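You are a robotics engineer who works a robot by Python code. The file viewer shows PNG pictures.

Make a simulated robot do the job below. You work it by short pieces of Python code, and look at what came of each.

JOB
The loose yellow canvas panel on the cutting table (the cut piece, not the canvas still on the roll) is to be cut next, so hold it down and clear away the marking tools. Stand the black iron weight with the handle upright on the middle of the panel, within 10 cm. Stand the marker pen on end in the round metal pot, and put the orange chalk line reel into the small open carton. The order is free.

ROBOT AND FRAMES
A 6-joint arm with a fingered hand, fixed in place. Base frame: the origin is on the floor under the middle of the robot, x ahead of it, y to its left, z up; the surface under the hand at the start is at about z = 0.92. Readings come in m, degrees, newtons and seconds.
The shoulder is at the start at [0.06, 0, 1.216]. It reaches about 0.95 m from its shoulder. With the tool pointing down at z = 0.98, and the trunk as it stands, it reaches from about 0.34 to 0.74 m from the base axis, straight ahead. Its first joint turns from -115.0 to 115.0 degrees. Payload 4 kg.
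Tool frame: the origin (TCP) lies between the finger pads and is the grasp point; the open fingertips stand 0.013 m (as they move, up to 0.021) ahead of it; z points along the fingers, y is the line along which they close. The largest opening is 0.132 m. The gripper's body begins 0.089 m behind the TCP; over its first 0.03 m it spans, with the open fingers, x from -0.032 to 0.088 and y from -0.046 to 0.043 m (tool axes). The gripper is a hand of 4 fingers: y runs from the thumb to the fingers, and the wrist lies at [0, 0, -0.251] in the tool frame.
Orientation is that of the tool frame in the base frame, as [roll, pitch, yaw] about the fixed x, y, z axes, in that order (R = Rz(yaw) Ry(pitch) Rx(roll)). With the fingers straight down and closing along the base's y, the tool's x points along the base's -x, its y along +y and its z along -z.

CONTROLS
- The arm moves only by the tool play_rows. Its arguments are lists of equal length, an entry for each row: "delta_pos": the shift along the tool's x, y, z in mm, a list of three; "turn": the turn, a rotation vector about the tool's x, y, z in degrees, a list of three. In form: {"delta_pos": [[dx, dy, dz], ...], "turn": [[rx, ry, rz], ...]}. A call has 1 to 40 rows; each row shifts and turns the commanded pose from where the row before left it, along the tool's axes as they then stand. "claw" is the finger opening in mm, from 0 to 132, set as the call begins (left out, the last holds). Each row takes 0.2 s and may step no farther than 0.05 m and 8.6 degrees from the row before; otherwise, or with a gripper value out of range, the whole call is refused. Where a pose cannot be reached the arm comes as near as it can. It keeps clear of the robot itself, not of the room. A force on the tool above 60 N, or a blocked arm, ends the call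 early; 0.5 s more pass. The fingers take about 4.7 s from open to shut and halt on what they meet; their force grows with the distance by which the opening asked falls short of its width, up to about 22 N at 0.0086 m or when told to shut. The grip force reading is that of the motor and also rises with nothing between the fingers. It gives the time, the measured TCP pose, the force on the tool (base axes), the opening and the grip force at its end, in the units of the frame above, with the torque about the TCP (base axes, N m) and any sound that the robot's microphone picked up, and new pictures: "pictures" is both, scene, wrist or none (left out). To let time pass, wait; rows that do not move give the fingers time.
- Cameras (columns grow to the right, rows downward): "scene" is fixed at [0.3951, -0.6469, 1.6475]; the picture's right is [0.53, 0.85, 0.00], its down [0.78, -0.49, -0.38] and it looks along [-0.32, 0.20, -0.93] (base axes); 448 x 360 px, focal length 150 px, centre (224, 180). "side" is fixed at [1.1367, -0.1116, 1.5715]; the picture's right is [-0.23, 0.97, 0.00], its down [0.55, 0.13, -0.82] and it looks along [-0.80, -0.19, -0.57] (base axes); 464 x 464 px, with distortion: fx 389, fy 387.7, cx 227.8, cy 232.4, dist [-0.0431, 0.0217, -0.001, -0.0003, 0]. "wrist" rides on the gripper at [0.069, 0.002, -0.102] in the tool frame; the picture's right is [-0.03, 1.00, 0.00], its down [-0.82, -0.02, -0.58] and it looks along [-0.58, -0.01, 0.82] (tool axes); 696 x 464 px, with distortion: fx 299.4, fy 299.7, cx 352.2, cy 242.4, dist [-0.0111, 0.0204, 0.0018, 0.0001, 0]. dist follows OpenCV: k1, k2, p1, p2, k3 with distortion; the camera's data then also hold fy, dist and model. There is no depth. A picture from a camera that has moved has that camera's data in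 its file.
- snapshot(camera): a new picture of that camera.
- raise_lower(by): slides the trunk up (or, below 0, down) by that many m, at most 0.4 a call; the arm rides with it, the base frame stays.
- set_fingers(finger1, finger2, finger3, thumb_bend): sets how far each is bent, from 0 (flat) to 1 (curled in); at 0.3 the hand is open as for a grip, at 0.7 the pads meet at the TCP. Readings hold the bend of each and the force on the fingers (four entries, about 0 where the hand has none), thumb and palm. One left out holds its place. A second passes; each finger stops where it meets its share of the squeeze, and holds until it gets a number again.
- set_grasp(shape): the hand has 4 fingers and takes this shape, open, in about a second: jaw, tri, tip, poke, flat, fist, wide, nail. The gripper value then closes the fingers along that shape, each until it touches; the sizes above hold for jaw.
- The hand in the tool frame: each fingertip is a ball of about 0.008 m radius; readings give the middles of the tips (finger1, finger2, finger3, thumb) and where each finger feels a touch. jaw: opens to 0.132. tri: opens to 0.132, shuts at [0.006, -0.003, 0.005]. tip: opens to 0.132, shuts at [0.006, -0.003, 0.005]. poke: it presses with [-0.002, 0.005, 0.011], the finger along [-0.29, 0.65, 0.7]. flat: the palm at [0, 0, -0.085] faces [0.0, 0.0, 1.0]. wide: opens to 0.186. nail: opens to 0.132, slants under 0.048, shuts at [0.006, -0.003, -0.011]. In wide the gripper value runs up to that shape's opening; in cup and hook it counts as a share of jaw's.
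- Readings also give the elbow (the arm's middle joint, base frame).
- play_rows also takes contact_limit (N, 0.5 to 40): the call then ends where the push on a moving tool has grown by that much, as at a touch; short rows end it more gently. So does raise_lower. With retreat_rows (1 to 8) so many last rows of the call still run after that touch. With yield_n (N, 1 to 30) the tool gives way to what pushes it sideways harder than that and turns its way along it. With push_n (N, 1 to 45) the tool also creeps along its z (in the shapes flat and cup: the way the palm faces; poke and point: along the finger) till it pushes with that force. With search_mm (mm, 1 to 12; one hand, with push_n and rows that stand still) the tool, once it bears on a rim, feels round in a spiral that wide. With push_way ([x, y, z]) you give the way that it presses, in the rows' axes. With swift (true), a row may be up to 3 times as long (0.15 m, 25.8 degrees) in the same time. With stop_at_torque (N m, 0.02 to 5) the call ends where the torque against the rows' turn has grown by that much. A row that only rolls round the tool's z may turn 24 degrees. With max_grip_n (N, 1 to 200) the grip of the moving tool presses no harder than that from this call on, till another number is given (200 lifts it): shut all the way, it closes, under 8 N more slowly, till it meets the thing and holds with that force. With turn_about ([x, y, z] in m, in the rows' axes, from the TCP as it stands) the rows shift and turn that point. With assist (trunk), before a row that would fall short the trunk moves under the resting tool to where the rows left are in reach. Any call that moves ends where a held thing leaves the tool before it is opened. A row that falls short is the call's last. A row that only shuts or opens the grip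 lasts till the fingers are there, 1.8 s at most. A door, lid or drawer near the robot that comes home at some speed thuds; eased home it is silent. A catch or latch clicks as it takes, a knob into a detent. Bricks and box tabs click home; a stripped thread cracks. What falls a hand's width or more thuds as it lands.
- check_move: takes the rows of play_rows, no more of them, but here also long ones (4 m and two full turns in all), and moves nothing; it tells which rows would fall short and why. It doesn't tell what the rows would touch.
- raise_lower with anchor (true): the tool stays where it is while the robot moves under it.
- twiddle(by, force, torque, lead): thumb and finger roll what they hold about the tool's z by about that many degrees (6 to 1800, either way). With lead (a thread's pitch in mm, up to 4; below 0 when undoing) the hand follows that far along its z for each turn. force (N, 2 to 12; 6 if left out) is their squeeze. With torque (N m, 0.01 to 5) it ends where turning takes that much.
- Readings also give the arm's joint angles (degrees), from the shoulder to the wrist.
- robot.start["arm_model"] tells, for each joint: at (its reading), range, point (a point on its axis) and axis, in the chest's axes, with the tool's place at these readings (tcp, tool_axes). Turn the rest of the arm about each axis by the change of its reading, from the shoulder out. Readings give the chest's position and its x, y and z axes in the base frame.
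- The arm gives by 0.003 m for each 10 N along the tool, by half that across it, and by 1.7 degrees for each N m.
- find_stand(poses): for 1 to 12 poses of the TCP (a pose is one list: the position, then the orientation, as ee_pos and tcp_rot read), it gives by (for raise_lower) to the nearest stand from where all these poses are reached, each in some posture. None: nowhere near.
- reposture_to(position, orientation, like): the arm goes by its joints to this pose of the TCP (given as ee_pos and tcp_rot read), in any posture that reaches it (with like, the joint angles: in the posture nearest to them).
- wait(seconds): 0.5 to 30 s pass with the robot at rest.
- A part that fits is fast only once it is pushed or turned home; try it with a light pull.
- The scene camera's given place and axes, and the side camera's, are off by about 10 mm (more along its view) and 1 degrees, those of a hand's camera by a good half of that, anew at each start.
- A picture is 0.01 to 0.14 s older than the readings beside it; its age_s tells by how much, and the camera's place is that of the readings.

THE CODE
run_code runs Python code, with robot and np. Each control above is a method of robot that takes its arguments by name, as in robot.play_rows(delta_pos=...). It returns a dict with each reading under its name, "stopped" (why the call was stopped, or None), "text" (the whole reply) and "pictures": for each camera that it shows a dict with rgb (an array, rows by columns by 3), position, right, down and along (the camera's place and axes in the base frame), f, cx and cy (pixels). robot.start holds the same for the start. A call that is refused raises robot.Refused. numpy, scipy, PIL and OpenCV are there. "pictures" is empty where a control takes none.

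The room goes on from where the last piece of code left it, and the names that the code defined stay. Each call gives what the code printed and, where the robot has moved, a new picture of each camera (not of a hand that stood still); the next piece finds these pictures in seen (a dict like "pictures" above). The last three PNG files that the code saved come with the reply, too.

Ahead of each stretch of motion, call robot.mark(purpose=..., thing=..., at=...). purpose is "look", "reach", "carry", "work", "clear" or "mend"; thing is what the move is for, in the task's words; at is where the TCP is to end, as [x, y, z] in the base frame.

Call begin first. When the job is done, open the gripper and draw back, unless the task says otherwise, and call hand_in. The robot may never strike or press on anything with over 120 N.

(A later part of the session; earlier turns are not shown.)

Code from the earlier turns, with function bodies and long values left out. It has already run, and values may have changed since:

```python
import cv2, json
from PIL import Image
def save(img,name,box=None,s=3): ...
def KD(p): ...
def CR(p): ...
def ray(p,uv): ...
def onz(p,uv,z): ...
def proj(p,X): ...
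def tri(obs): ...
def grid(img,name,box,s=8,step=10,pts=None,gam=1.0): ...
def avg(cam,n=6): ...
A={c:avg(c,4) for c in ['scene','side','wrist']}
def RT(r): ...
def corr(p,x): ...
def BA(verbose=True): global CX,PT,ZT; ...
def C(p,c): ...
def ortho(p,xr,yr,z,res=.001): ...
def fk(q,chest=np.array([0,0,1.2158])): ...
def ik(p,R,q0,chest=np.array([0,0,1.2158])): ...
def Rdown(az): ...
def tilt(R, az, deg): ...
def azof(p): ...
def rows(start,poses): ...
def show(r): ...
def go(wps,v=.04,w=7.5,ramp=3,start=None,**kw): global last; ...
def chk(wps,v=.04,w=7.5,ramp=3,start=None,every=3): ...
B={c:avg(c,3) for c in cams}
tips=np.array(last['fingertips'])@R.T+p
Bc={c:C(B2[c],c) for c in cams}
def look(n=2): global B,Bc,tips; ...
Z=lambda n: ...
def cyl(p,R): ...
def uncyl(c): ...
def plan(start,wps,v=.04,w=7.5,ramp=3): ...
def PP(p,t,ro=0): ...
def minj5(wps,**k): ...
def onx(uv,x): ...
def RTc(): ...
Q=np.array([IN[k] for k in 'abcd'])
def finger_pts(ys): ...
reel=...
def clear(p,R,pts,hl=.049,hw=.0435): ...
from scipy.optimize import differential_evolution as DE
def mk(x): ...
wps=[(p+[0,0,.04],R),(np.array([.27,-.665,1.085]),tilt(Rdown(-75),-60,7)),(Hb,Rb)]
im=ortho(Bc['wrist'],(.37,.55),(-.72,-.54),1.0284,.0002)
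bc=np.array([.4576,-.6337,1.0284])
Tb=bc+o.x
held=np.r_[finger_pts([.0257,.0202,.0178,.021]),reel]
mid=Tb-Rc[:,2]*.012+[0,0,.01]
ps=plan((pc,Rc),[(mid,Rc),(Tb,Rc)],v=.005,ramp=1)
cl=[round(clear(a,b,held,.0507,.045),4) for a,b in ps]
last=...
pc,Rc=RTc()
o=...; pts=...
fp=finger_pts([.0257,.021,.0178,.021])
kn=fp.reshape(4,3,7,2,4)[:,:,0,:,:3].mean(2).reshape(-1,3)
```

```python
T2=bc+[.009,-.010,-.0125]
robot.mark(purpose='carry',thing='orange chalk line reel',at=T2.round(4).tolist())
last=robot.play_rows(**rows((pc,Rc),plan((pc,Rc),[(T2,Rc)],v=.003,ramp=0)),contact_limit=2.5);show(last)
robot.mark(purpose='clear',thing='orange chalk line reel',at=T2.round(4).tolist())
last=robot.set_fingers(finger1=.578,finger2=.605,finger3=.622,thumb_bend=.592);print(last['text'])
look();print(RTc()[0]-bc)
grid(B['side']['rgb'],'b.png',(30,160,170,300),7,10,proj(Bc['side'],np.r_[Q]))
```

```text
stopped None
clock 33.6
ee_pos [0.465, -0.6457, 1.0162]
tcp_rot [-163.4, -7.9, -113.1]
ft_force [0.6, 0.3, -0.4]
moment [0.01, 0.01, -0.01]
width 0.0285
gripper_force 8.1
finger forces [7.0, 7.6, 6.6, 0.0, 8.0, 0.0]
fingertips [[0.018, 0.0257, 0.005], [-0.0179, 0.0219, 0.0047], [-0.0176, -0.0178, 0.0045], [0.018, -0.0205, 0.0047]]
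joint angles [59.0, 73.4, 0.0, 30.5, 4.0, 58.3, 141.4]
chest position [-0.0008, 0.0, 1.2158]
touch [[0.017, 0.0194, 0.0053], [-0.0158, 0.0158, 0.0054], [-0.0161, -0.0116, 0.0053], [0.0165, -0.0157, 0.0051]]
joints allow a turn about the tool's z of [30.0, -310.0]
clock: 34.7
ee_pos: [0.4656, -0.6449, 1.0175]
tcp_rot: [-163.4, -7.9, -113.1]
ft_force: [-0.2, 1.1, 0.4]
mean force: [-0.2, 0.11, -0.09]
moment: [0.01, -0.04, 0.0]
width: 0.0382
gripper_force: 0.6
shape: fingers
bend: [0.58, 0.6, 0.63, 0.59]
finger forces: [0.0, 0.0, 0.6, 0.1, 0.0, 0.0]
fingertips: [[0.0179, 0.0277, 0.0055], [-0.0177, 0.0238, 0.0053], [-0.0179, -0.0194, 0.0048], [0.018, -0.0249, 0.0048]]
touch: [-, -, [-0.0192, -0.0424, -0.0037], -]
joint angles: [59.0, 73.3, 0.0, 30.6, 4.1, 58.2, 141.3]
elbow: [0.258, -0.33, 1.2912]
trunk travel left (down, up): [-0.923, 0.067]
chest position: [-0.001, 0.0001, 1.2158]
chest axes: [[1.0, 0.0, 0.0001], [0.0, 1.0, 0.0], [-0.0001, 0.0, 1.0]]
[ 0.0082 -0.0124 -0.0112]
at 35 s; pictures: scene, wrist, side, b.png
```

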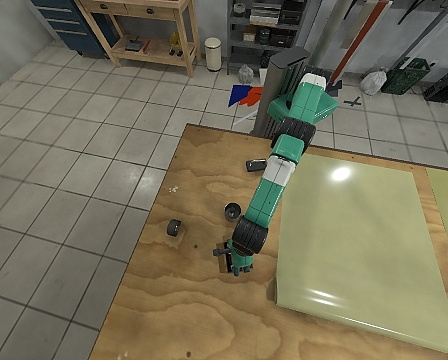

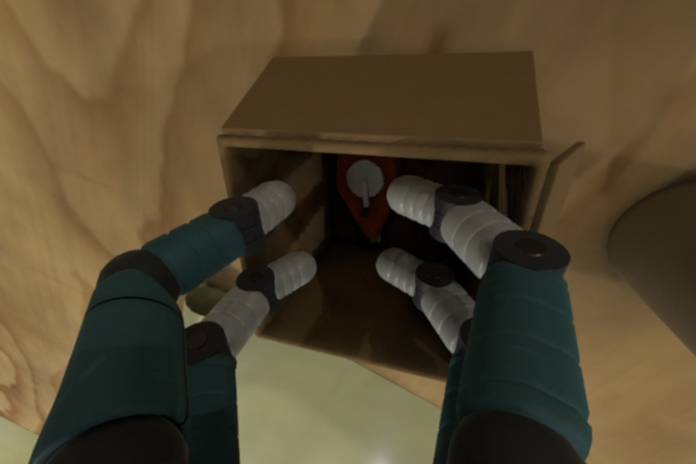

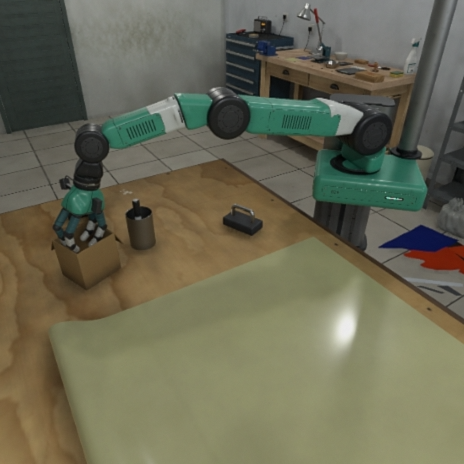

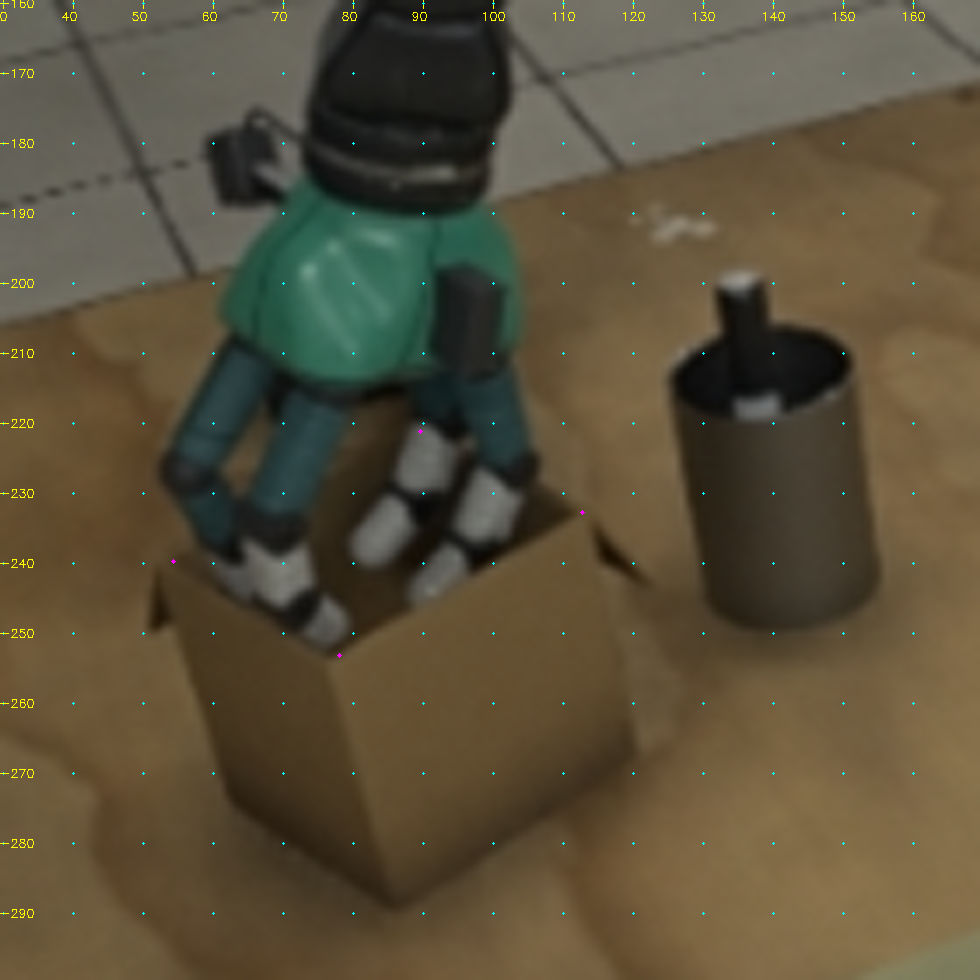

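```python
pc,Rc=RTc()
hc=(PT['h1']+PT['h2'])/2;haz=-115.3;print(hc)
wps=[(pc+[-.004,.002,.045],Rc),(np.array([.38,-.55,1.125]),tilt(Rdown(-113),-58,9)),(np.array([.22,-.37,1.10]),Rdown(haz)),(np.r_[hc[:2],1.022],Rdown(haz))]
ps=plan((pc,Rc),wps,.04,6.5,4)
print([a.round(3).tolist() for a,b in ps]);print(minj5(wps))
txt=robot.check_move(**rows((pc,Rc),ps))['text'];print(txt)
if txt.startswith('every row'):
    robot.mark(purpose='reach',thing='black iron weight',at=[float(hc[0]),float(hc[1]),.98])
    last=robot.play_rows(**rows((pc,Rc),ps));show(last)
    robot.snapshot(camera='wrist')
```

```text
[ 0.1581 -0.2998  0.9816]
[[0.466, -0.646, 1.025], [0.465, -0.646, 1.041], [0.461, -0.644, 1.065], [0.447, -0.629, 1.089], [0.425, -0.603, 1.108], [0.401, -0.574, 1.121], [0.375, -0.544, 1.125], [0.348, -0.515, 1.124], [0.321, -0.485, 1.122], [0.295, -0.456, 1.118], [0.268, -0.426, 1.113], [0.243, -0.397, 1.107], [0.217, -0.367, 1.099], [0.195, -0.341, 1.08], [0.179, -0.323, 1.058], [0.168, -0.311, 1.04], [0.162, -0.304, 1.028], [0.158, -0.3, 1.022]]
(np.float64(15.426616461524356), np.float64(4.084201051656138), np.float64(1.2055200751294801e-11))
every row is in reach
fingertips at the last pose, as now bent (base frame): [[0.125, -0.303, 1.015], [0.144, -0.272, 1.014], [0.183, -0.291, 1.015], [0.173, -0.325, 1.015]]
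stopped None
clock 38.7
ee_pos [0.1575, -0.2979, 1.021]
tcp_rot [-179.7, 0.0, -115.3]
ft_force [0.0, -0.6, -1.1]
moment [-0.02, 0.05, 0.01]
width 0.04
gripper_force 0.0
finger forces [0.0, 0.1, 0.0, 0.1, 0.0, 0.0]
fingertips [[0.0183, 0.0294, 0.0049], [-0.0177, 0.0238, 0.0053], [-0.018, -0.0213, 0.0051], [0.0181, -0.026, 0.0053]]
joint angles [72.0, 25.2, 0.0, 140.1, 0.6, 14.5, 132.7]
chest position [-0.0009, 0.0, 1.2158]
joints allow a turn about the tool's z of [40.0, -300.0]
at 39 s; pictures: scene, wrist, side
```

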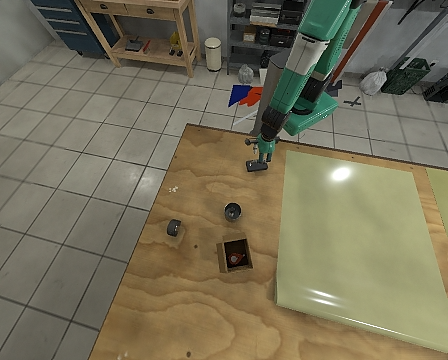

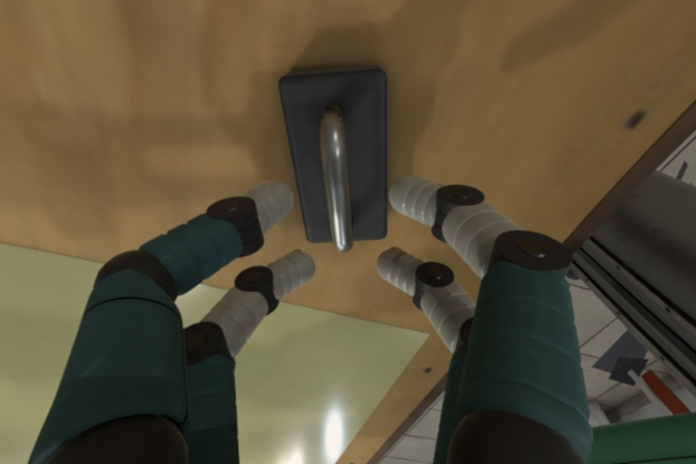

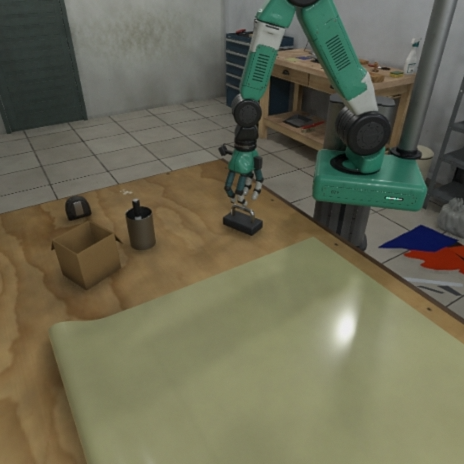

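```python
look(3);pc,Rc=RTc();print(pc)
H=np.array([PT['h1'],hc,PT['h2']])
grid(B['side']['rgb'],'a.png',(210,170,280,240),14,5,proj(Bc['side'],np.r_[H,tips]),gam=.8)
grid(B['wrist']['rgb'],'b.png',(250,50,430,290),4,20,proj(Bc['wrist'],H),gam=.8)
Image.fromarray(np.hstack([ortho(Bc['wrist'],(.09,.23),(-.37,-.23),z,.00025) for z in (.944,.9816)])).save('c.png')
w=Bc['wrist']
cs=np.array([onz(w,uv,.944) for uv in [(278,78),(387,68),(386,239),(307,243)]]);print(cs,cs.mean(0),np.degrees(np.arctan2(*(cs[0]+cs[1]-cs[2]-cs[3])[[1,0]])))
```

```text
[ 0.1573 -0.2991  1.0202]
[[ 0.1646 -0.3618  0.944 ]
 [ 0.1106 -0.3394  0.944 ]
 [ 0.1549 -0.2383  0.944 ]
 [ 0.2089 -0.262   0.944 ]] [ 0.1597 -0.3004  0.944 ] -113.80259573857434
at 39 s; pictures: a.png, b.png, c.png
```

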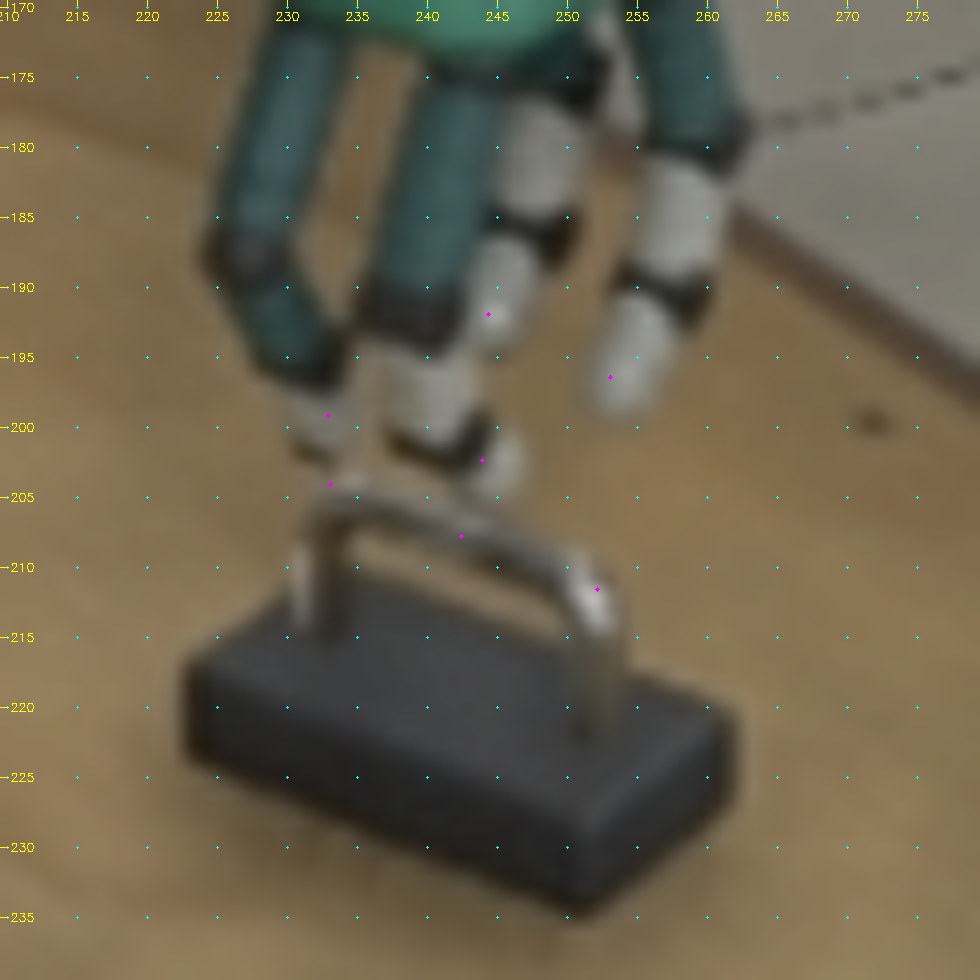

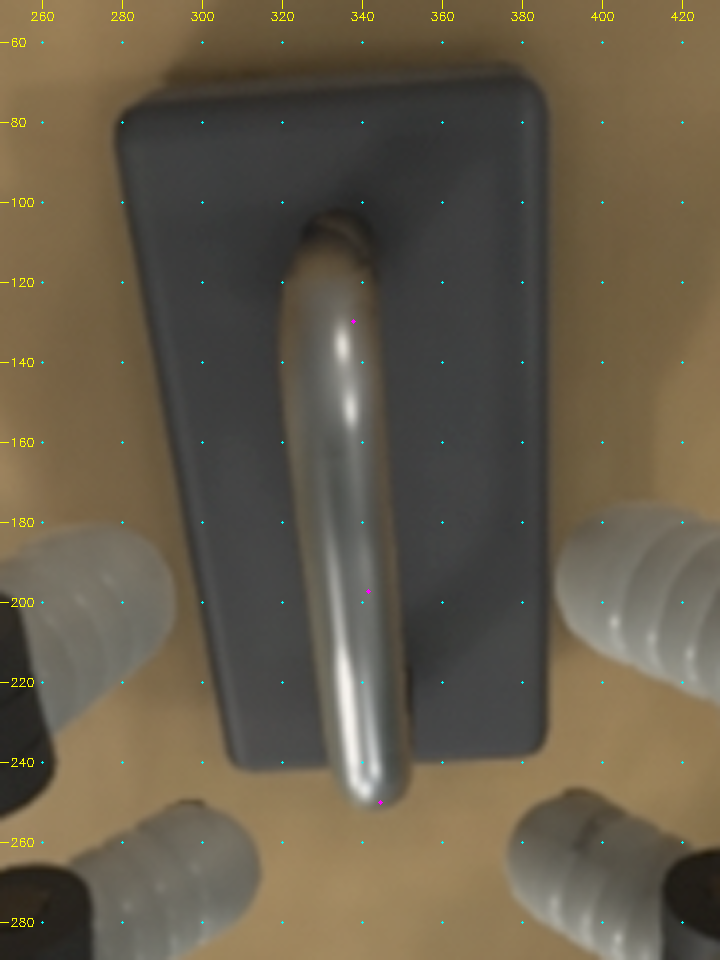

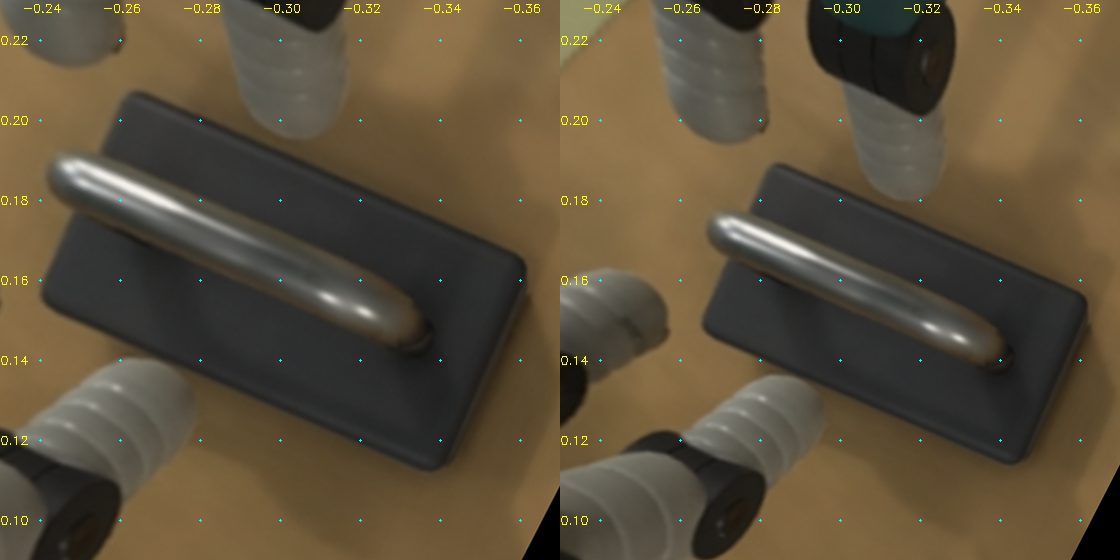

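```python
TW=np.array([.1597,-.3004,.980]);RW=Rdown(-113.8)
last=robot.play_rows(**rows((pc,Rc),plan((pc,Rc),[(TW,RW)],v=.012,ramp=2)),claw=28,max_grip_n=200);show(last)
look(3);pc,Rc=RTc();print(pc,last['shape'])
grid(B['side']['rgb'],'a.png',(210,170,280,240),14,5,proj(Bc['side'],np.r_[H,tips]),gam=.8)
```

```text
stopped None
clock 40.3
ee_pos [0.1608, -0.2983, 0.9805]
tcp_rot [-179.8, 0.0, -113.5]
ft_force [-0.1, 0.8, -1.1]
moment [0.01, -0.02, 0.03]
width 0.0283
gripper_force 0.0
finger forces [0.0, 0.1, 0.0, 0.0, 0.1, 0.0]
fingertips [[0.0184, 0.0219, 0.0039], [-0.0179, 0.0214, 0.0049], [-0.0184, -0.0226, 0.0052], [0.0183, -0.0218, 0.0052]]
joint angles [71.6, 32.6, 0.0, 140.3, 0.9, 7.0, 131.0]
chest position [-0.0009, 0.0001, 1.2158]
joints allow a turn about the tool's z of [40.0, -310.0]
[ 0.1615 -0.3     0.9792] jaw
at 40 s; pictures: scene, wrist, side, a.png
```

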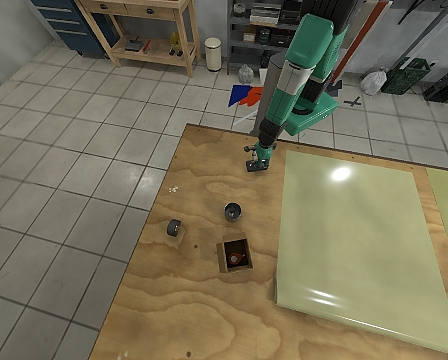

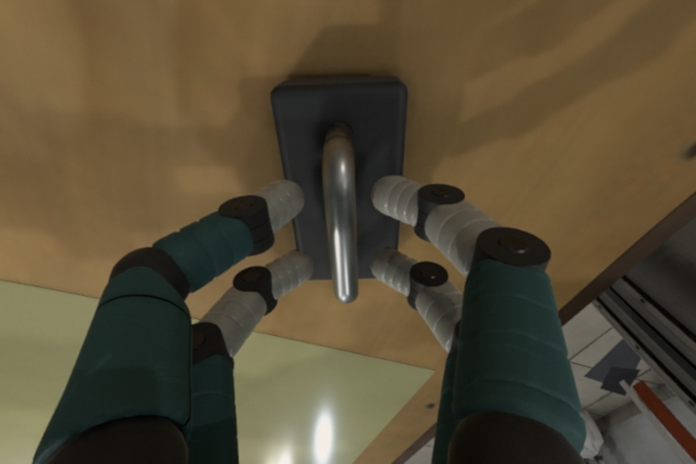

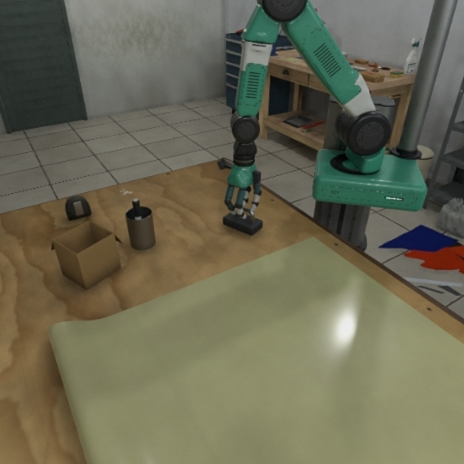

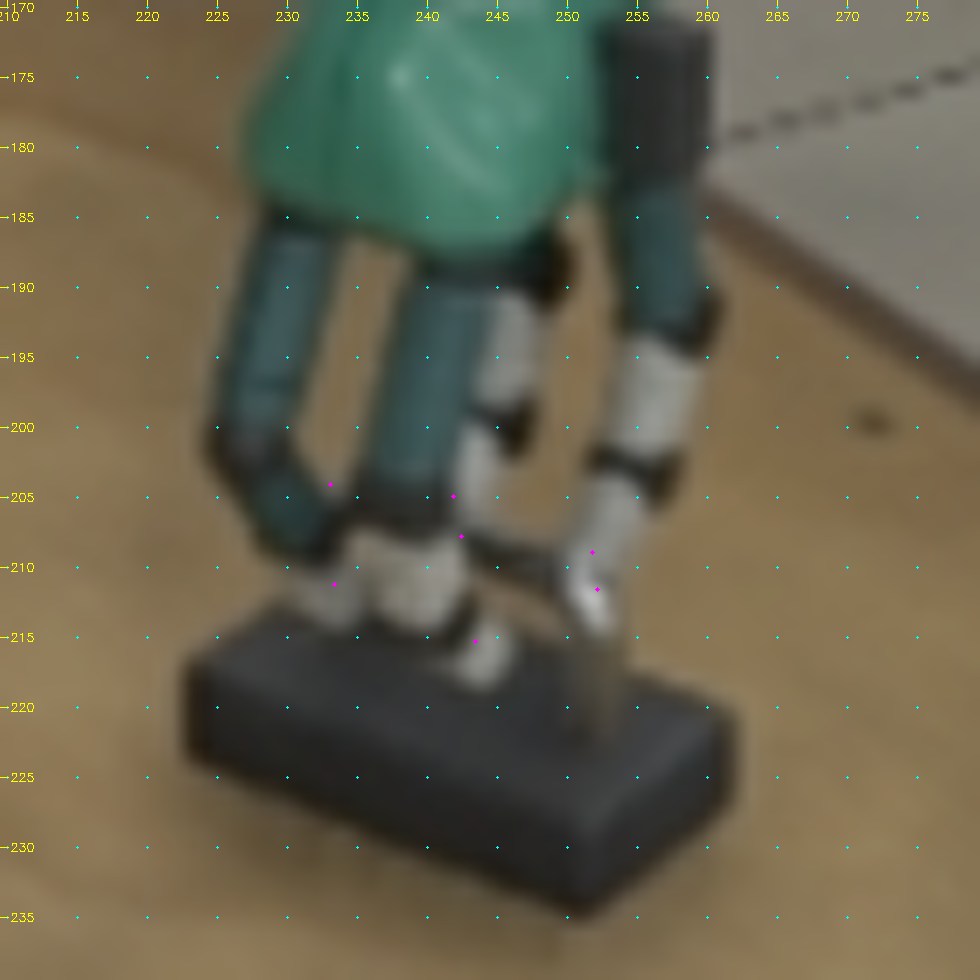

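```python
last=robot.play_rows(**Z(3),claw=0,max_grip_n=200);show(last)
```

```text
stopped None
clock 42.5
ee_pos [0.1605, -0.2993, 0.9759]
tcp_rot [-179.9, 0.1, -113.6]
ft_force [-0.2, 1.5, -8.5]
moment [0.03, -0.02, -0.01]
width 0.0001
gripper_force 21.7
finger forces [0.0, 0.0, 0.0, 0.0, 0.1, 0.1]
fingertips [[0.0182, 0.0021, 0.0027], [-0.0181, 0.0053, 0.0025], [-0.0187, -0.0021, 0.004], [0.018, -0.0025, 0.0018]]
joint angles [71.6, 33.3, 0.0, 140.3, 1.6, 6.3, 130.3]
chest position [-0.0007, -0.0019, 1.2166]
mean force [0.14, 0.01, -2.34]
joints allow a turn about the tool's z of [40.0, -310.0]
at 43 s; pictures: scene, wrist, side
```

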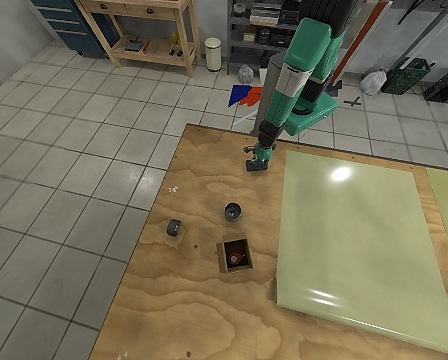

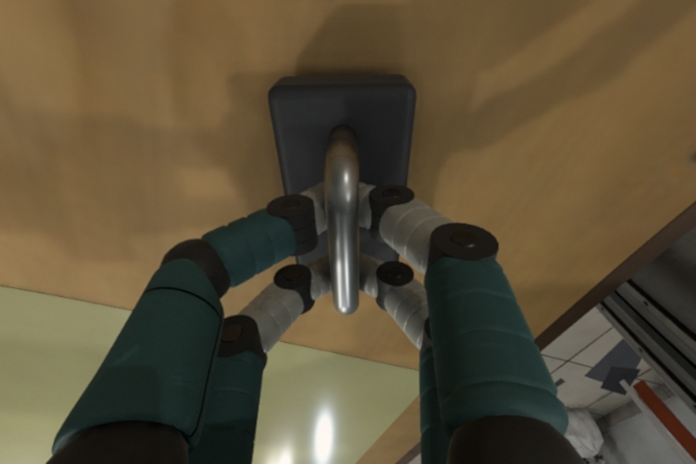

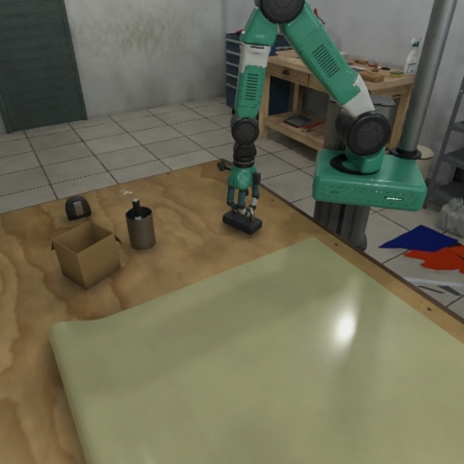

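```python
look(2);pc,Rc=RTc();print(pc)
PAN=np.array([.663,-.111])
robot.mark(purpose='carry',thing='black iron weight',at=[.663,-.111,.978])
last=robot.play_rows(delta_pos=[[0,0,-d] for d in (2,4,6,8,8,8,6,3)],turn=[[0,0,0]]*8);show(last)
look(2);pc,Rc=RTc();print(pc)
grid(B['side']['rgb'],'a.png',(205,160,285,240),12,5,gam=.8)
```

```text
[ 0.161  -0.2988  0.9747]
stopped None
clock 44.5
ee_pos [0.1614, -0.3005, 1.0246]
tcp_rot [-179.8, 0.1, -113.5]
ft_force [0.6, 0.5, -15.2]
moment [-0.01, -0.05, -0.03]
width 0.0001
gripper_force 21.6
finger forces [0.0, 0.1, 0.1, 0.1, 0.0, 0.0]
fingertips [[0.0179, 0.0028, 0.0031], [-0.0182, 0.0068, 0.004], [-0.018, -0.0036, 0.0032], [0.0185, -0.0006, 0.0021]]
joint angles [71.7, 24.8, 0.0, 139.3, 0.7, 15.8, 131.2]
chest position [-0.0009, -0.0017, 1.2166]
joints allow a turn about the tool's z of [40.0, -300.0]
[ 0.1605 -0.2984  1.0237]
at 44 s; pictures: scene, wrist, side, a.png
```

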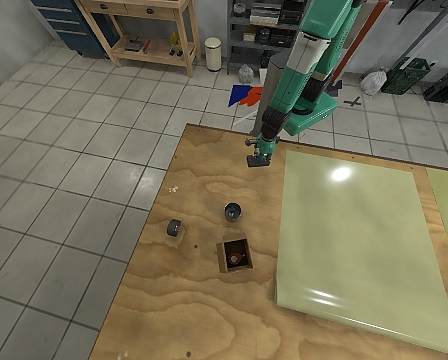

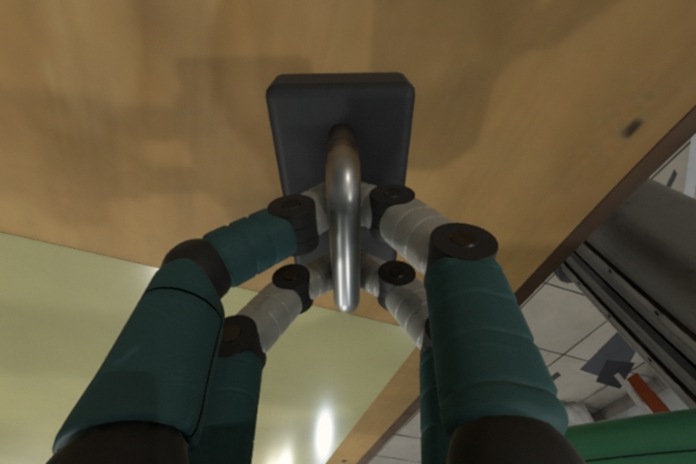

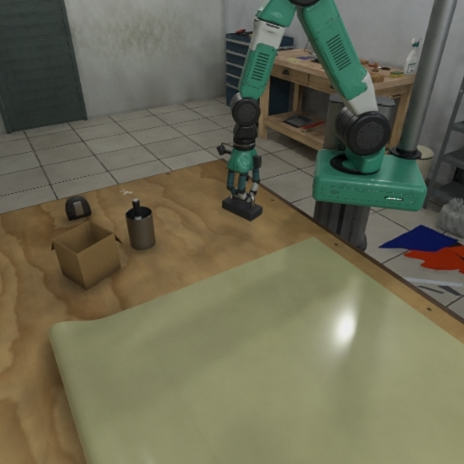

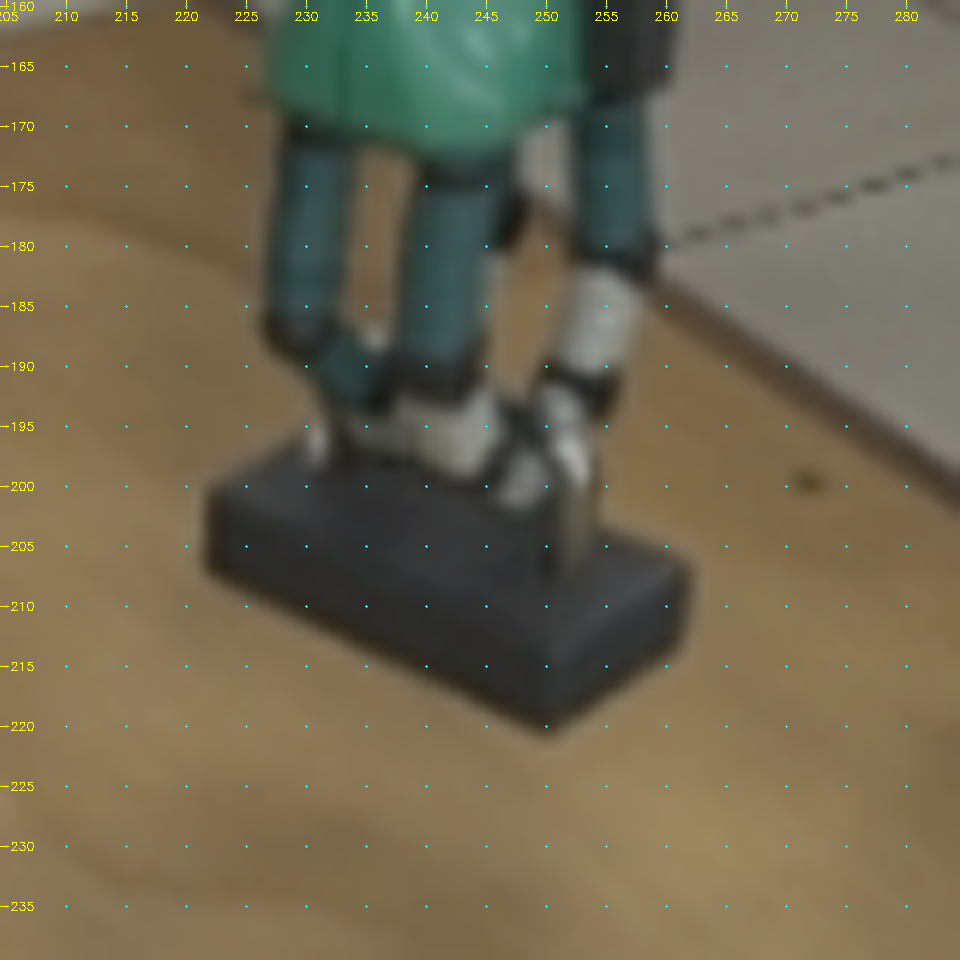

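```python
wps=[(np.array([.40,-.215,1.035]),Rdown(-76)),(np.array([.645,-.118,1.015]),Rdown(-51)),(np.r_[PAN,.992],Rdown(-49))]
ps=plan((pc,Rc),wps,.03,5,5)
txt=robot.check_move(**rows((pc,Rc),ps))['text'];print(len(ps),txt)
if txt.startswith('every row'):
    last=robot.play_rows(**rows((pc,Rc),ps));show(last)
    look(2);pc,Rc=RTc();print(pc)
    Image.fromarray(ortho(Bc['scene'],(-.1,1.2),(-.9,.6),ZT,.0015)).save('a.png')
```

```text
24 every row is in reach
fingertips at the last pose, as now bent (base frame): [[0.671, -0.126, 0.987], [0.645, -0.102, 0.986], [0.652, -0.095, 0.987], [0.674, -0.123, 0.988]]
stopped None
clock 50.4
ee_pos [0.6623, -0.1095, 0.9909]
tcp_rot [179.7, -0.3, -49.0]
ft_force [-0.3, -0.3, -14.9]
moment [0.05, -0.06, -0.02]
width 0.0001
gripper_force 21.7
finger forces [0.0, 0.1, 0.0, 0.0, 0.1, 0.1]
fingertips [[0.0178, 0.007, 0.0057], [-0.018, 0.0061, 0.0047], [-0.0175, -0.0025, 0.0023], [0.0185, -0.0006, 0.0021]]
joint angles [10.2, 57.4, 0.0, 69.9, -0.5, 52.6, 129.2]
chest position [0.0017, -0.0011, 1.2148]
joints allow a turn about the tool's z of [40.0, -300.0]
[ 0.6617 -0.1105  0.9904]
at 50 s; pictures: scene, wrist, side, a.png
```

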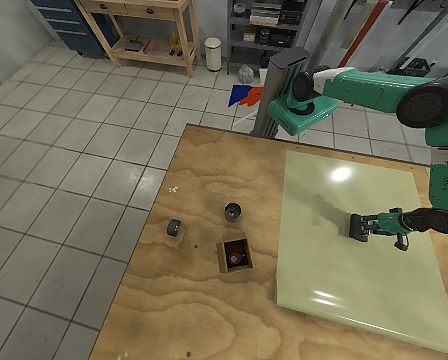

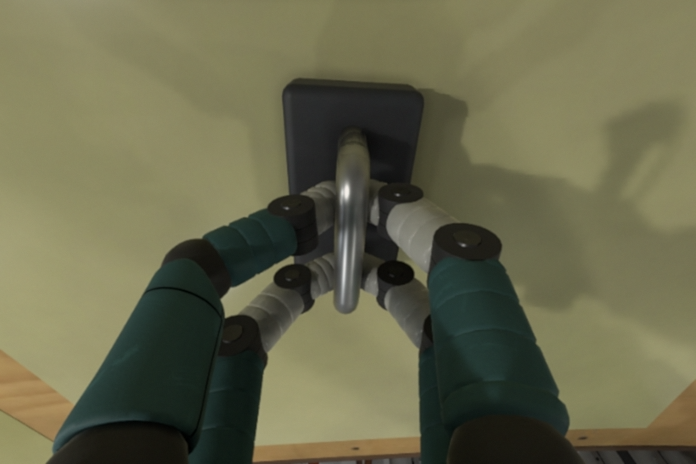

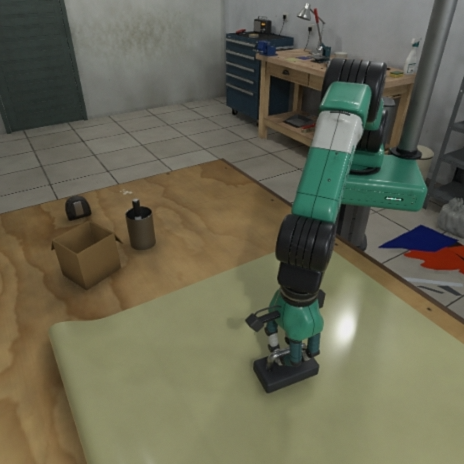

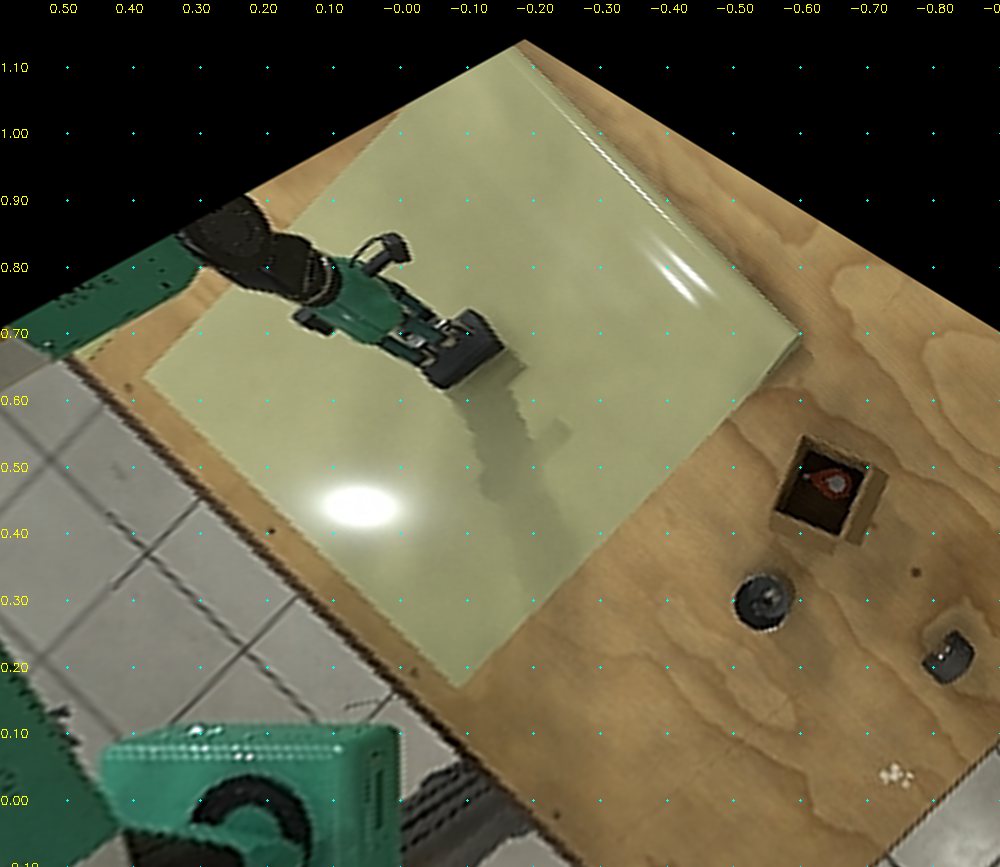

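```python
robot.mark(purpose='carry',thing='black iron weight',at=[.662,-.111,.973])
last=robot.play_rows(delta_pos=[[0,0,d] for d in (3,4,4,3,2,2,2,1.5,1,0,0)],turn=[[0,0,0]]*11,contact_limit=20);show(last)
```

```text
stopped None
clock 52.7
ee_pos [0.6615, -0.1088, 0.9733]
tcp_rot [179.6, 0.1, -48.6]
ft_force [-0.5, -1.2, -1.4]
moment [0.03, -0.01, 0.01]
width 0.0001
gripper_force 22.4
finger forces [0.0, 0.0, 0.0, 0.0, 0.0, 0.1]
fingertips [[0.0178, 0.007, 0.0057], [-0.0179, 0.0071, 0.005], [-0.0182, -0.0024, 0.0031], [0.0185, -0.0006, 0.0021]]
joint angles [10.3, 59.4, 0.0, 69.2, -0.3, 51.7, 128.5]
chest position [-0.0005, 0.0006, 1.216]
mean force [-0.11, -1.02, -0.98]
joints allow a turn about the tool's z of [40.0, -300.0]
at 53 s; pictures: scene, wrist, side
```

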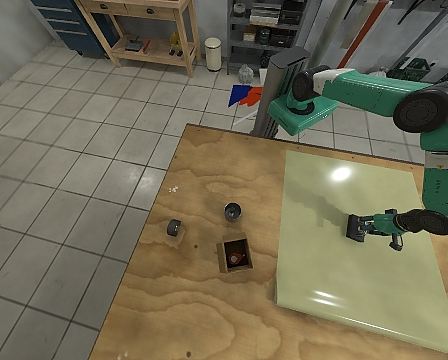

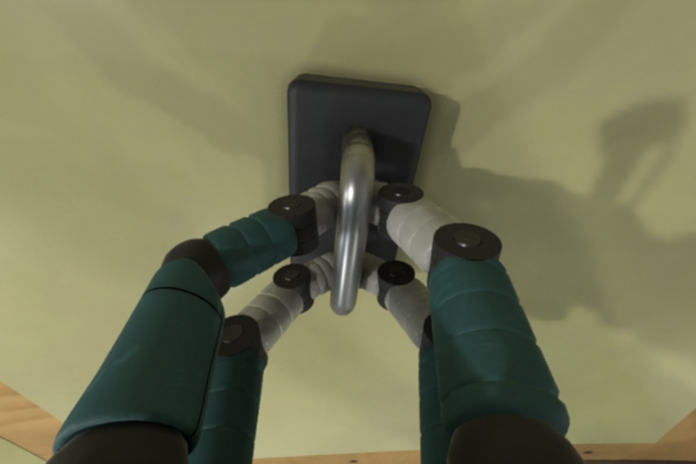

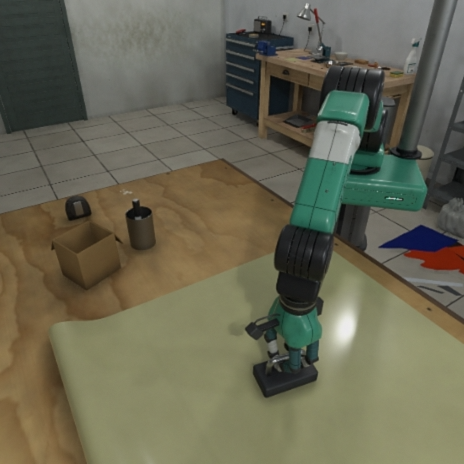

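```python
robot.mark(purpose='clear',thing='black iron weight',at=[.60,-.10,1.19])
last=robot.play_rows(**Z(2),claw=42);show(last)
```

```text
stopped None
clock 56.7
ee_pos [0.6606, -0.1092, 0.974]
tcp_rot [179.6, 0.1, -48.6]
ft_force [-0.2, 0.0, -0.6]
moment [0.0, 0.0, 0.01]
width 0.0418
gripper_force 0.1
finger forces [0.0, 0.0, 0.0, 0.0, 0.0, 0.0]
fingertips [[0.0184, 0.0286, 0.0052], [-0.018, 0.0285, 0.0048], [-0.0187, -0.0289, 0.0049], [0.018, -0.0293, 0.0054]]
joint angles [10.2, 59.3, 0.0, 69.2, -0.3, 51.8, 128.5]
chest position [-0.0006, 0.0007, 1.2159]
mean force [-0.18, 0.18, -1.87]
joints allow a turn about the tool's z of [40.0, -300.0]
at 57 s; pictures: scene, wrist, side
```

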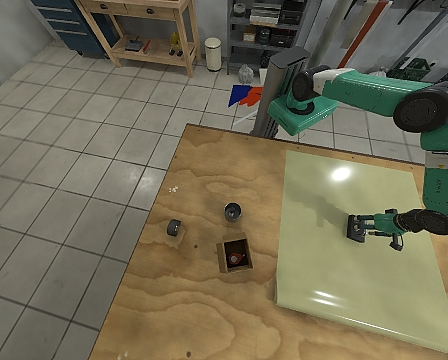

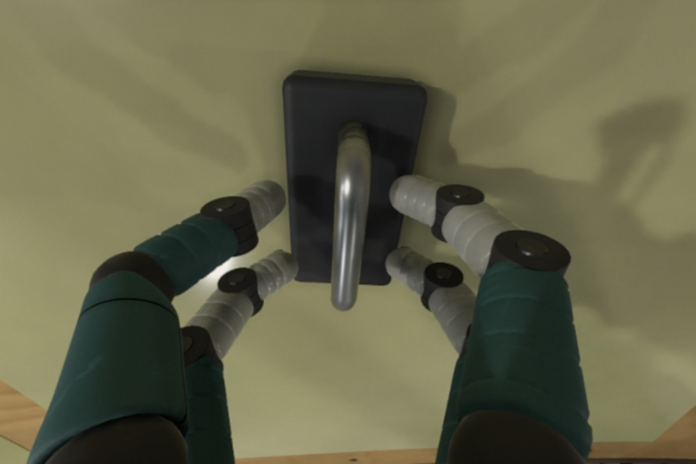

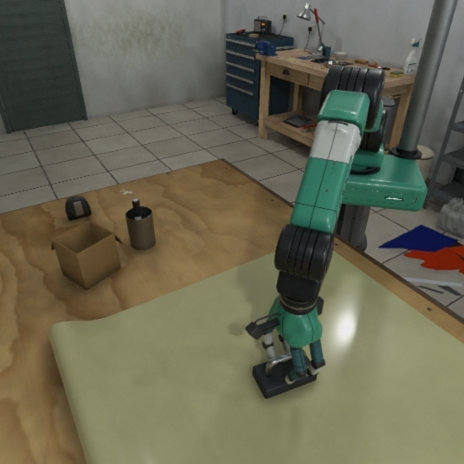

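```python
p,R=RT(last)
wps=[(p+[0,0,.06],R),(np.array([.58,-.10,1.19]),R)]
txt=robot.check_move(**rows((p,R),plan((p,R),wps,.025,6,3)))['text'];print(txt)
if txt.startswith('every row'):
    robot.mark(purpose='clear',thing='black iron weight',at=[.58,-.10,1.19])
    go(wps,v=.025,w=6,claw=132)
    look(3)
    Image.fromarray(ortho(Bc['scene'],(-.1,1.2),(-.9,.6),ZT,.0015)).save('a.png')
    grid(B['side']['rgb'],'b.png',(40,180,340,420),4,20)
    save(np.hstack([A['scene']['rgb'][180:290,155:285],B['scene']['rgb'][180:290,155:285]]),'c.png',s=5)
```

```text
every row is in reach
fingertips at the last pose, as now bent (base frame): [[0.571, -0.134, 1.179], [0.547, -0.107, 1.179], [0.591, -0.069, 1.178], [0.614, -0.096, 1.178]]
rows 13
stopped None
clock 59.6
ee_pos [0.5802, -0.1015, 1.1849]
tcp_rot [179.6, 0.1, -48.6]
ft_force [-0.4, 0.9, -0.4]
moment [-0.07, 0.01, -0.02]
width 0.132
gripper_force 0.0
finger forces [0.1, 0.0, 0.0, 0.0, 0.0, 0.0]
fingertips [[0.0176, 0.0741, 0.0047], [-0.0179, 0.074, 0.0056], [-0.0183, -0.0737, 0.006], [0.0179, -0.0736, 0.0052]]
joint angles [11.0, 32.8, 0.0, 81.0, -0.3, 66.4, 127.7]
chest position [-0.0009, 0.0008, 1.2159]
joints allow a turn about the tool's z of [40.0, -300.0]
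at 60 s; pictures: scene, wrist, side, a.png, b.png, c.png
```

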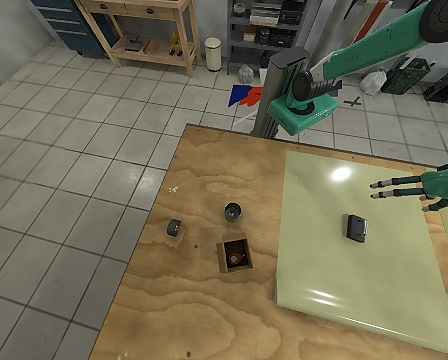

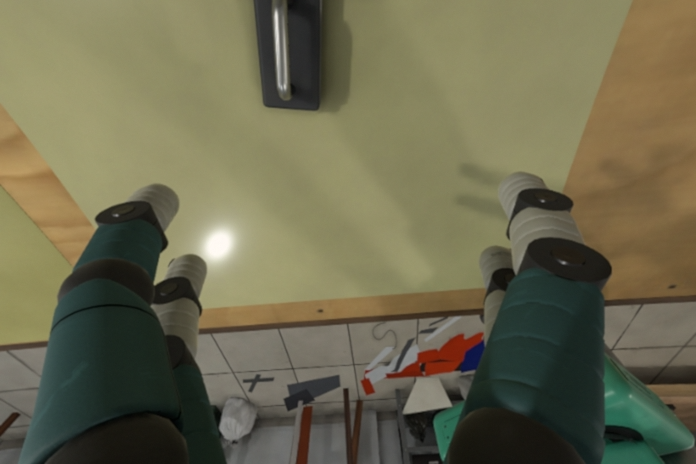

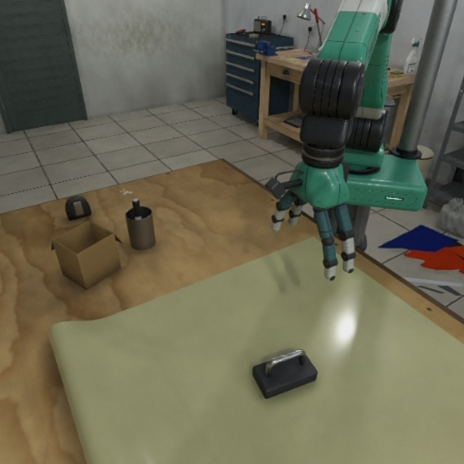

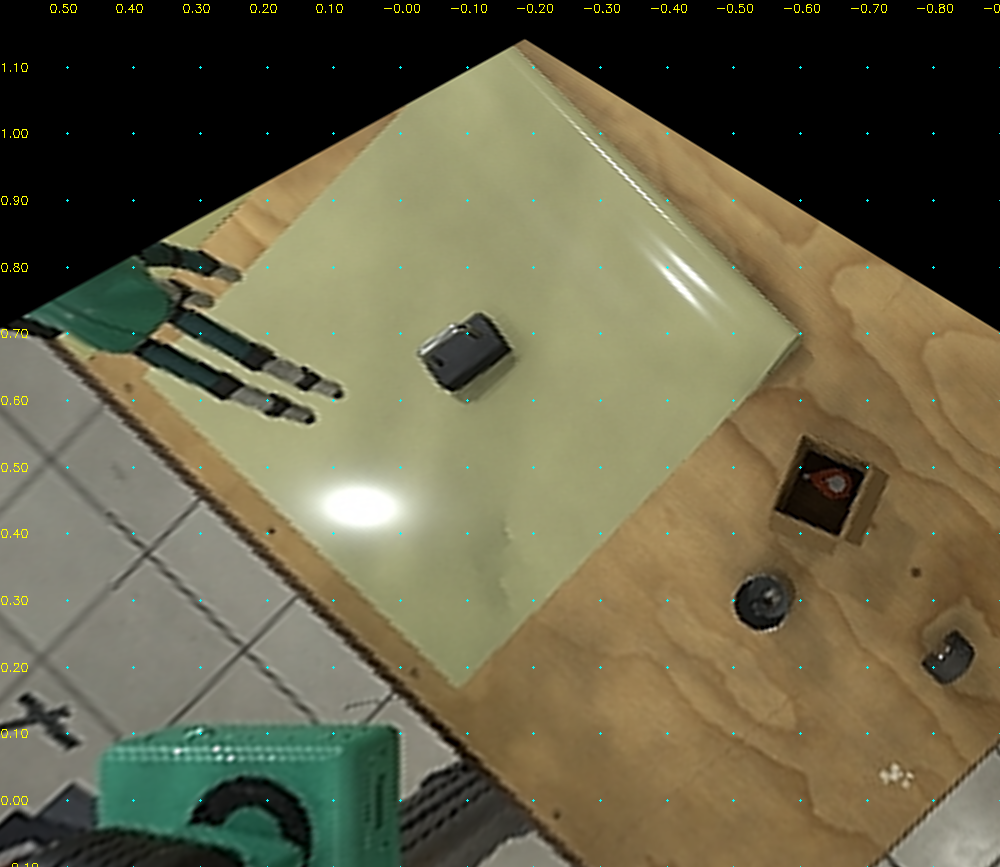

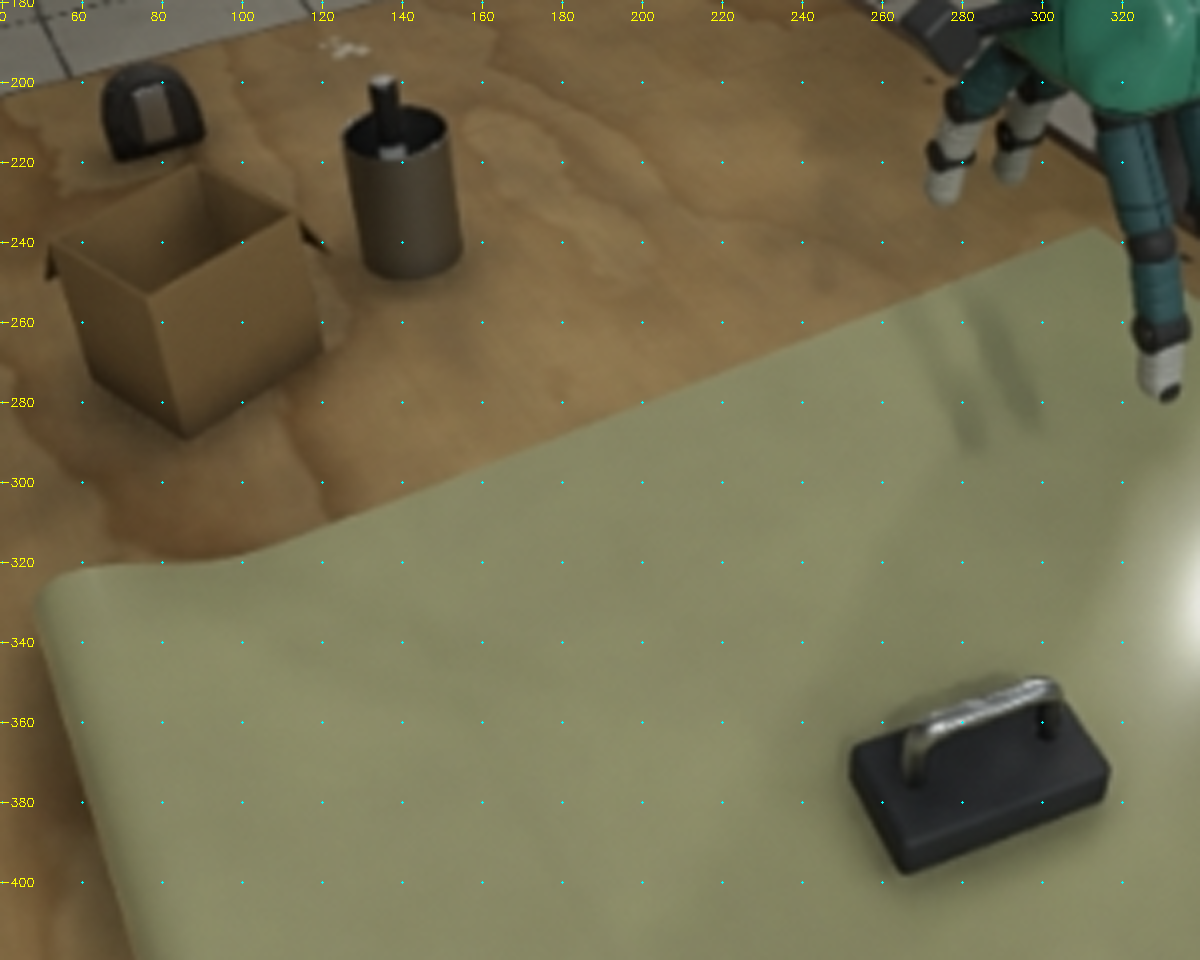

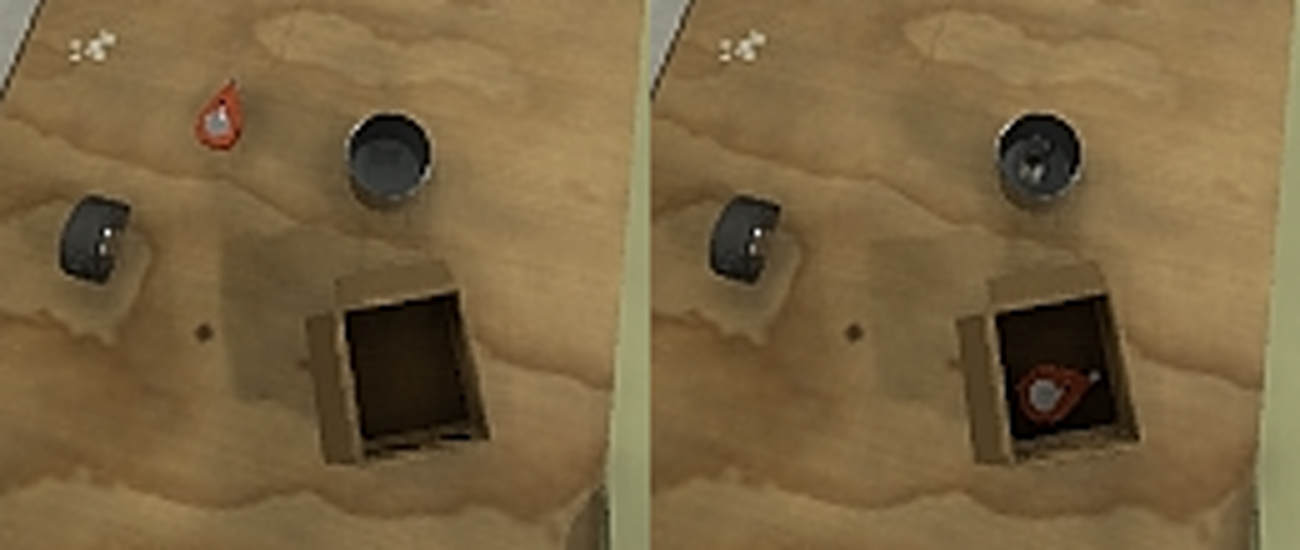

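Request:
hand_in()

```text
Handed in.
```

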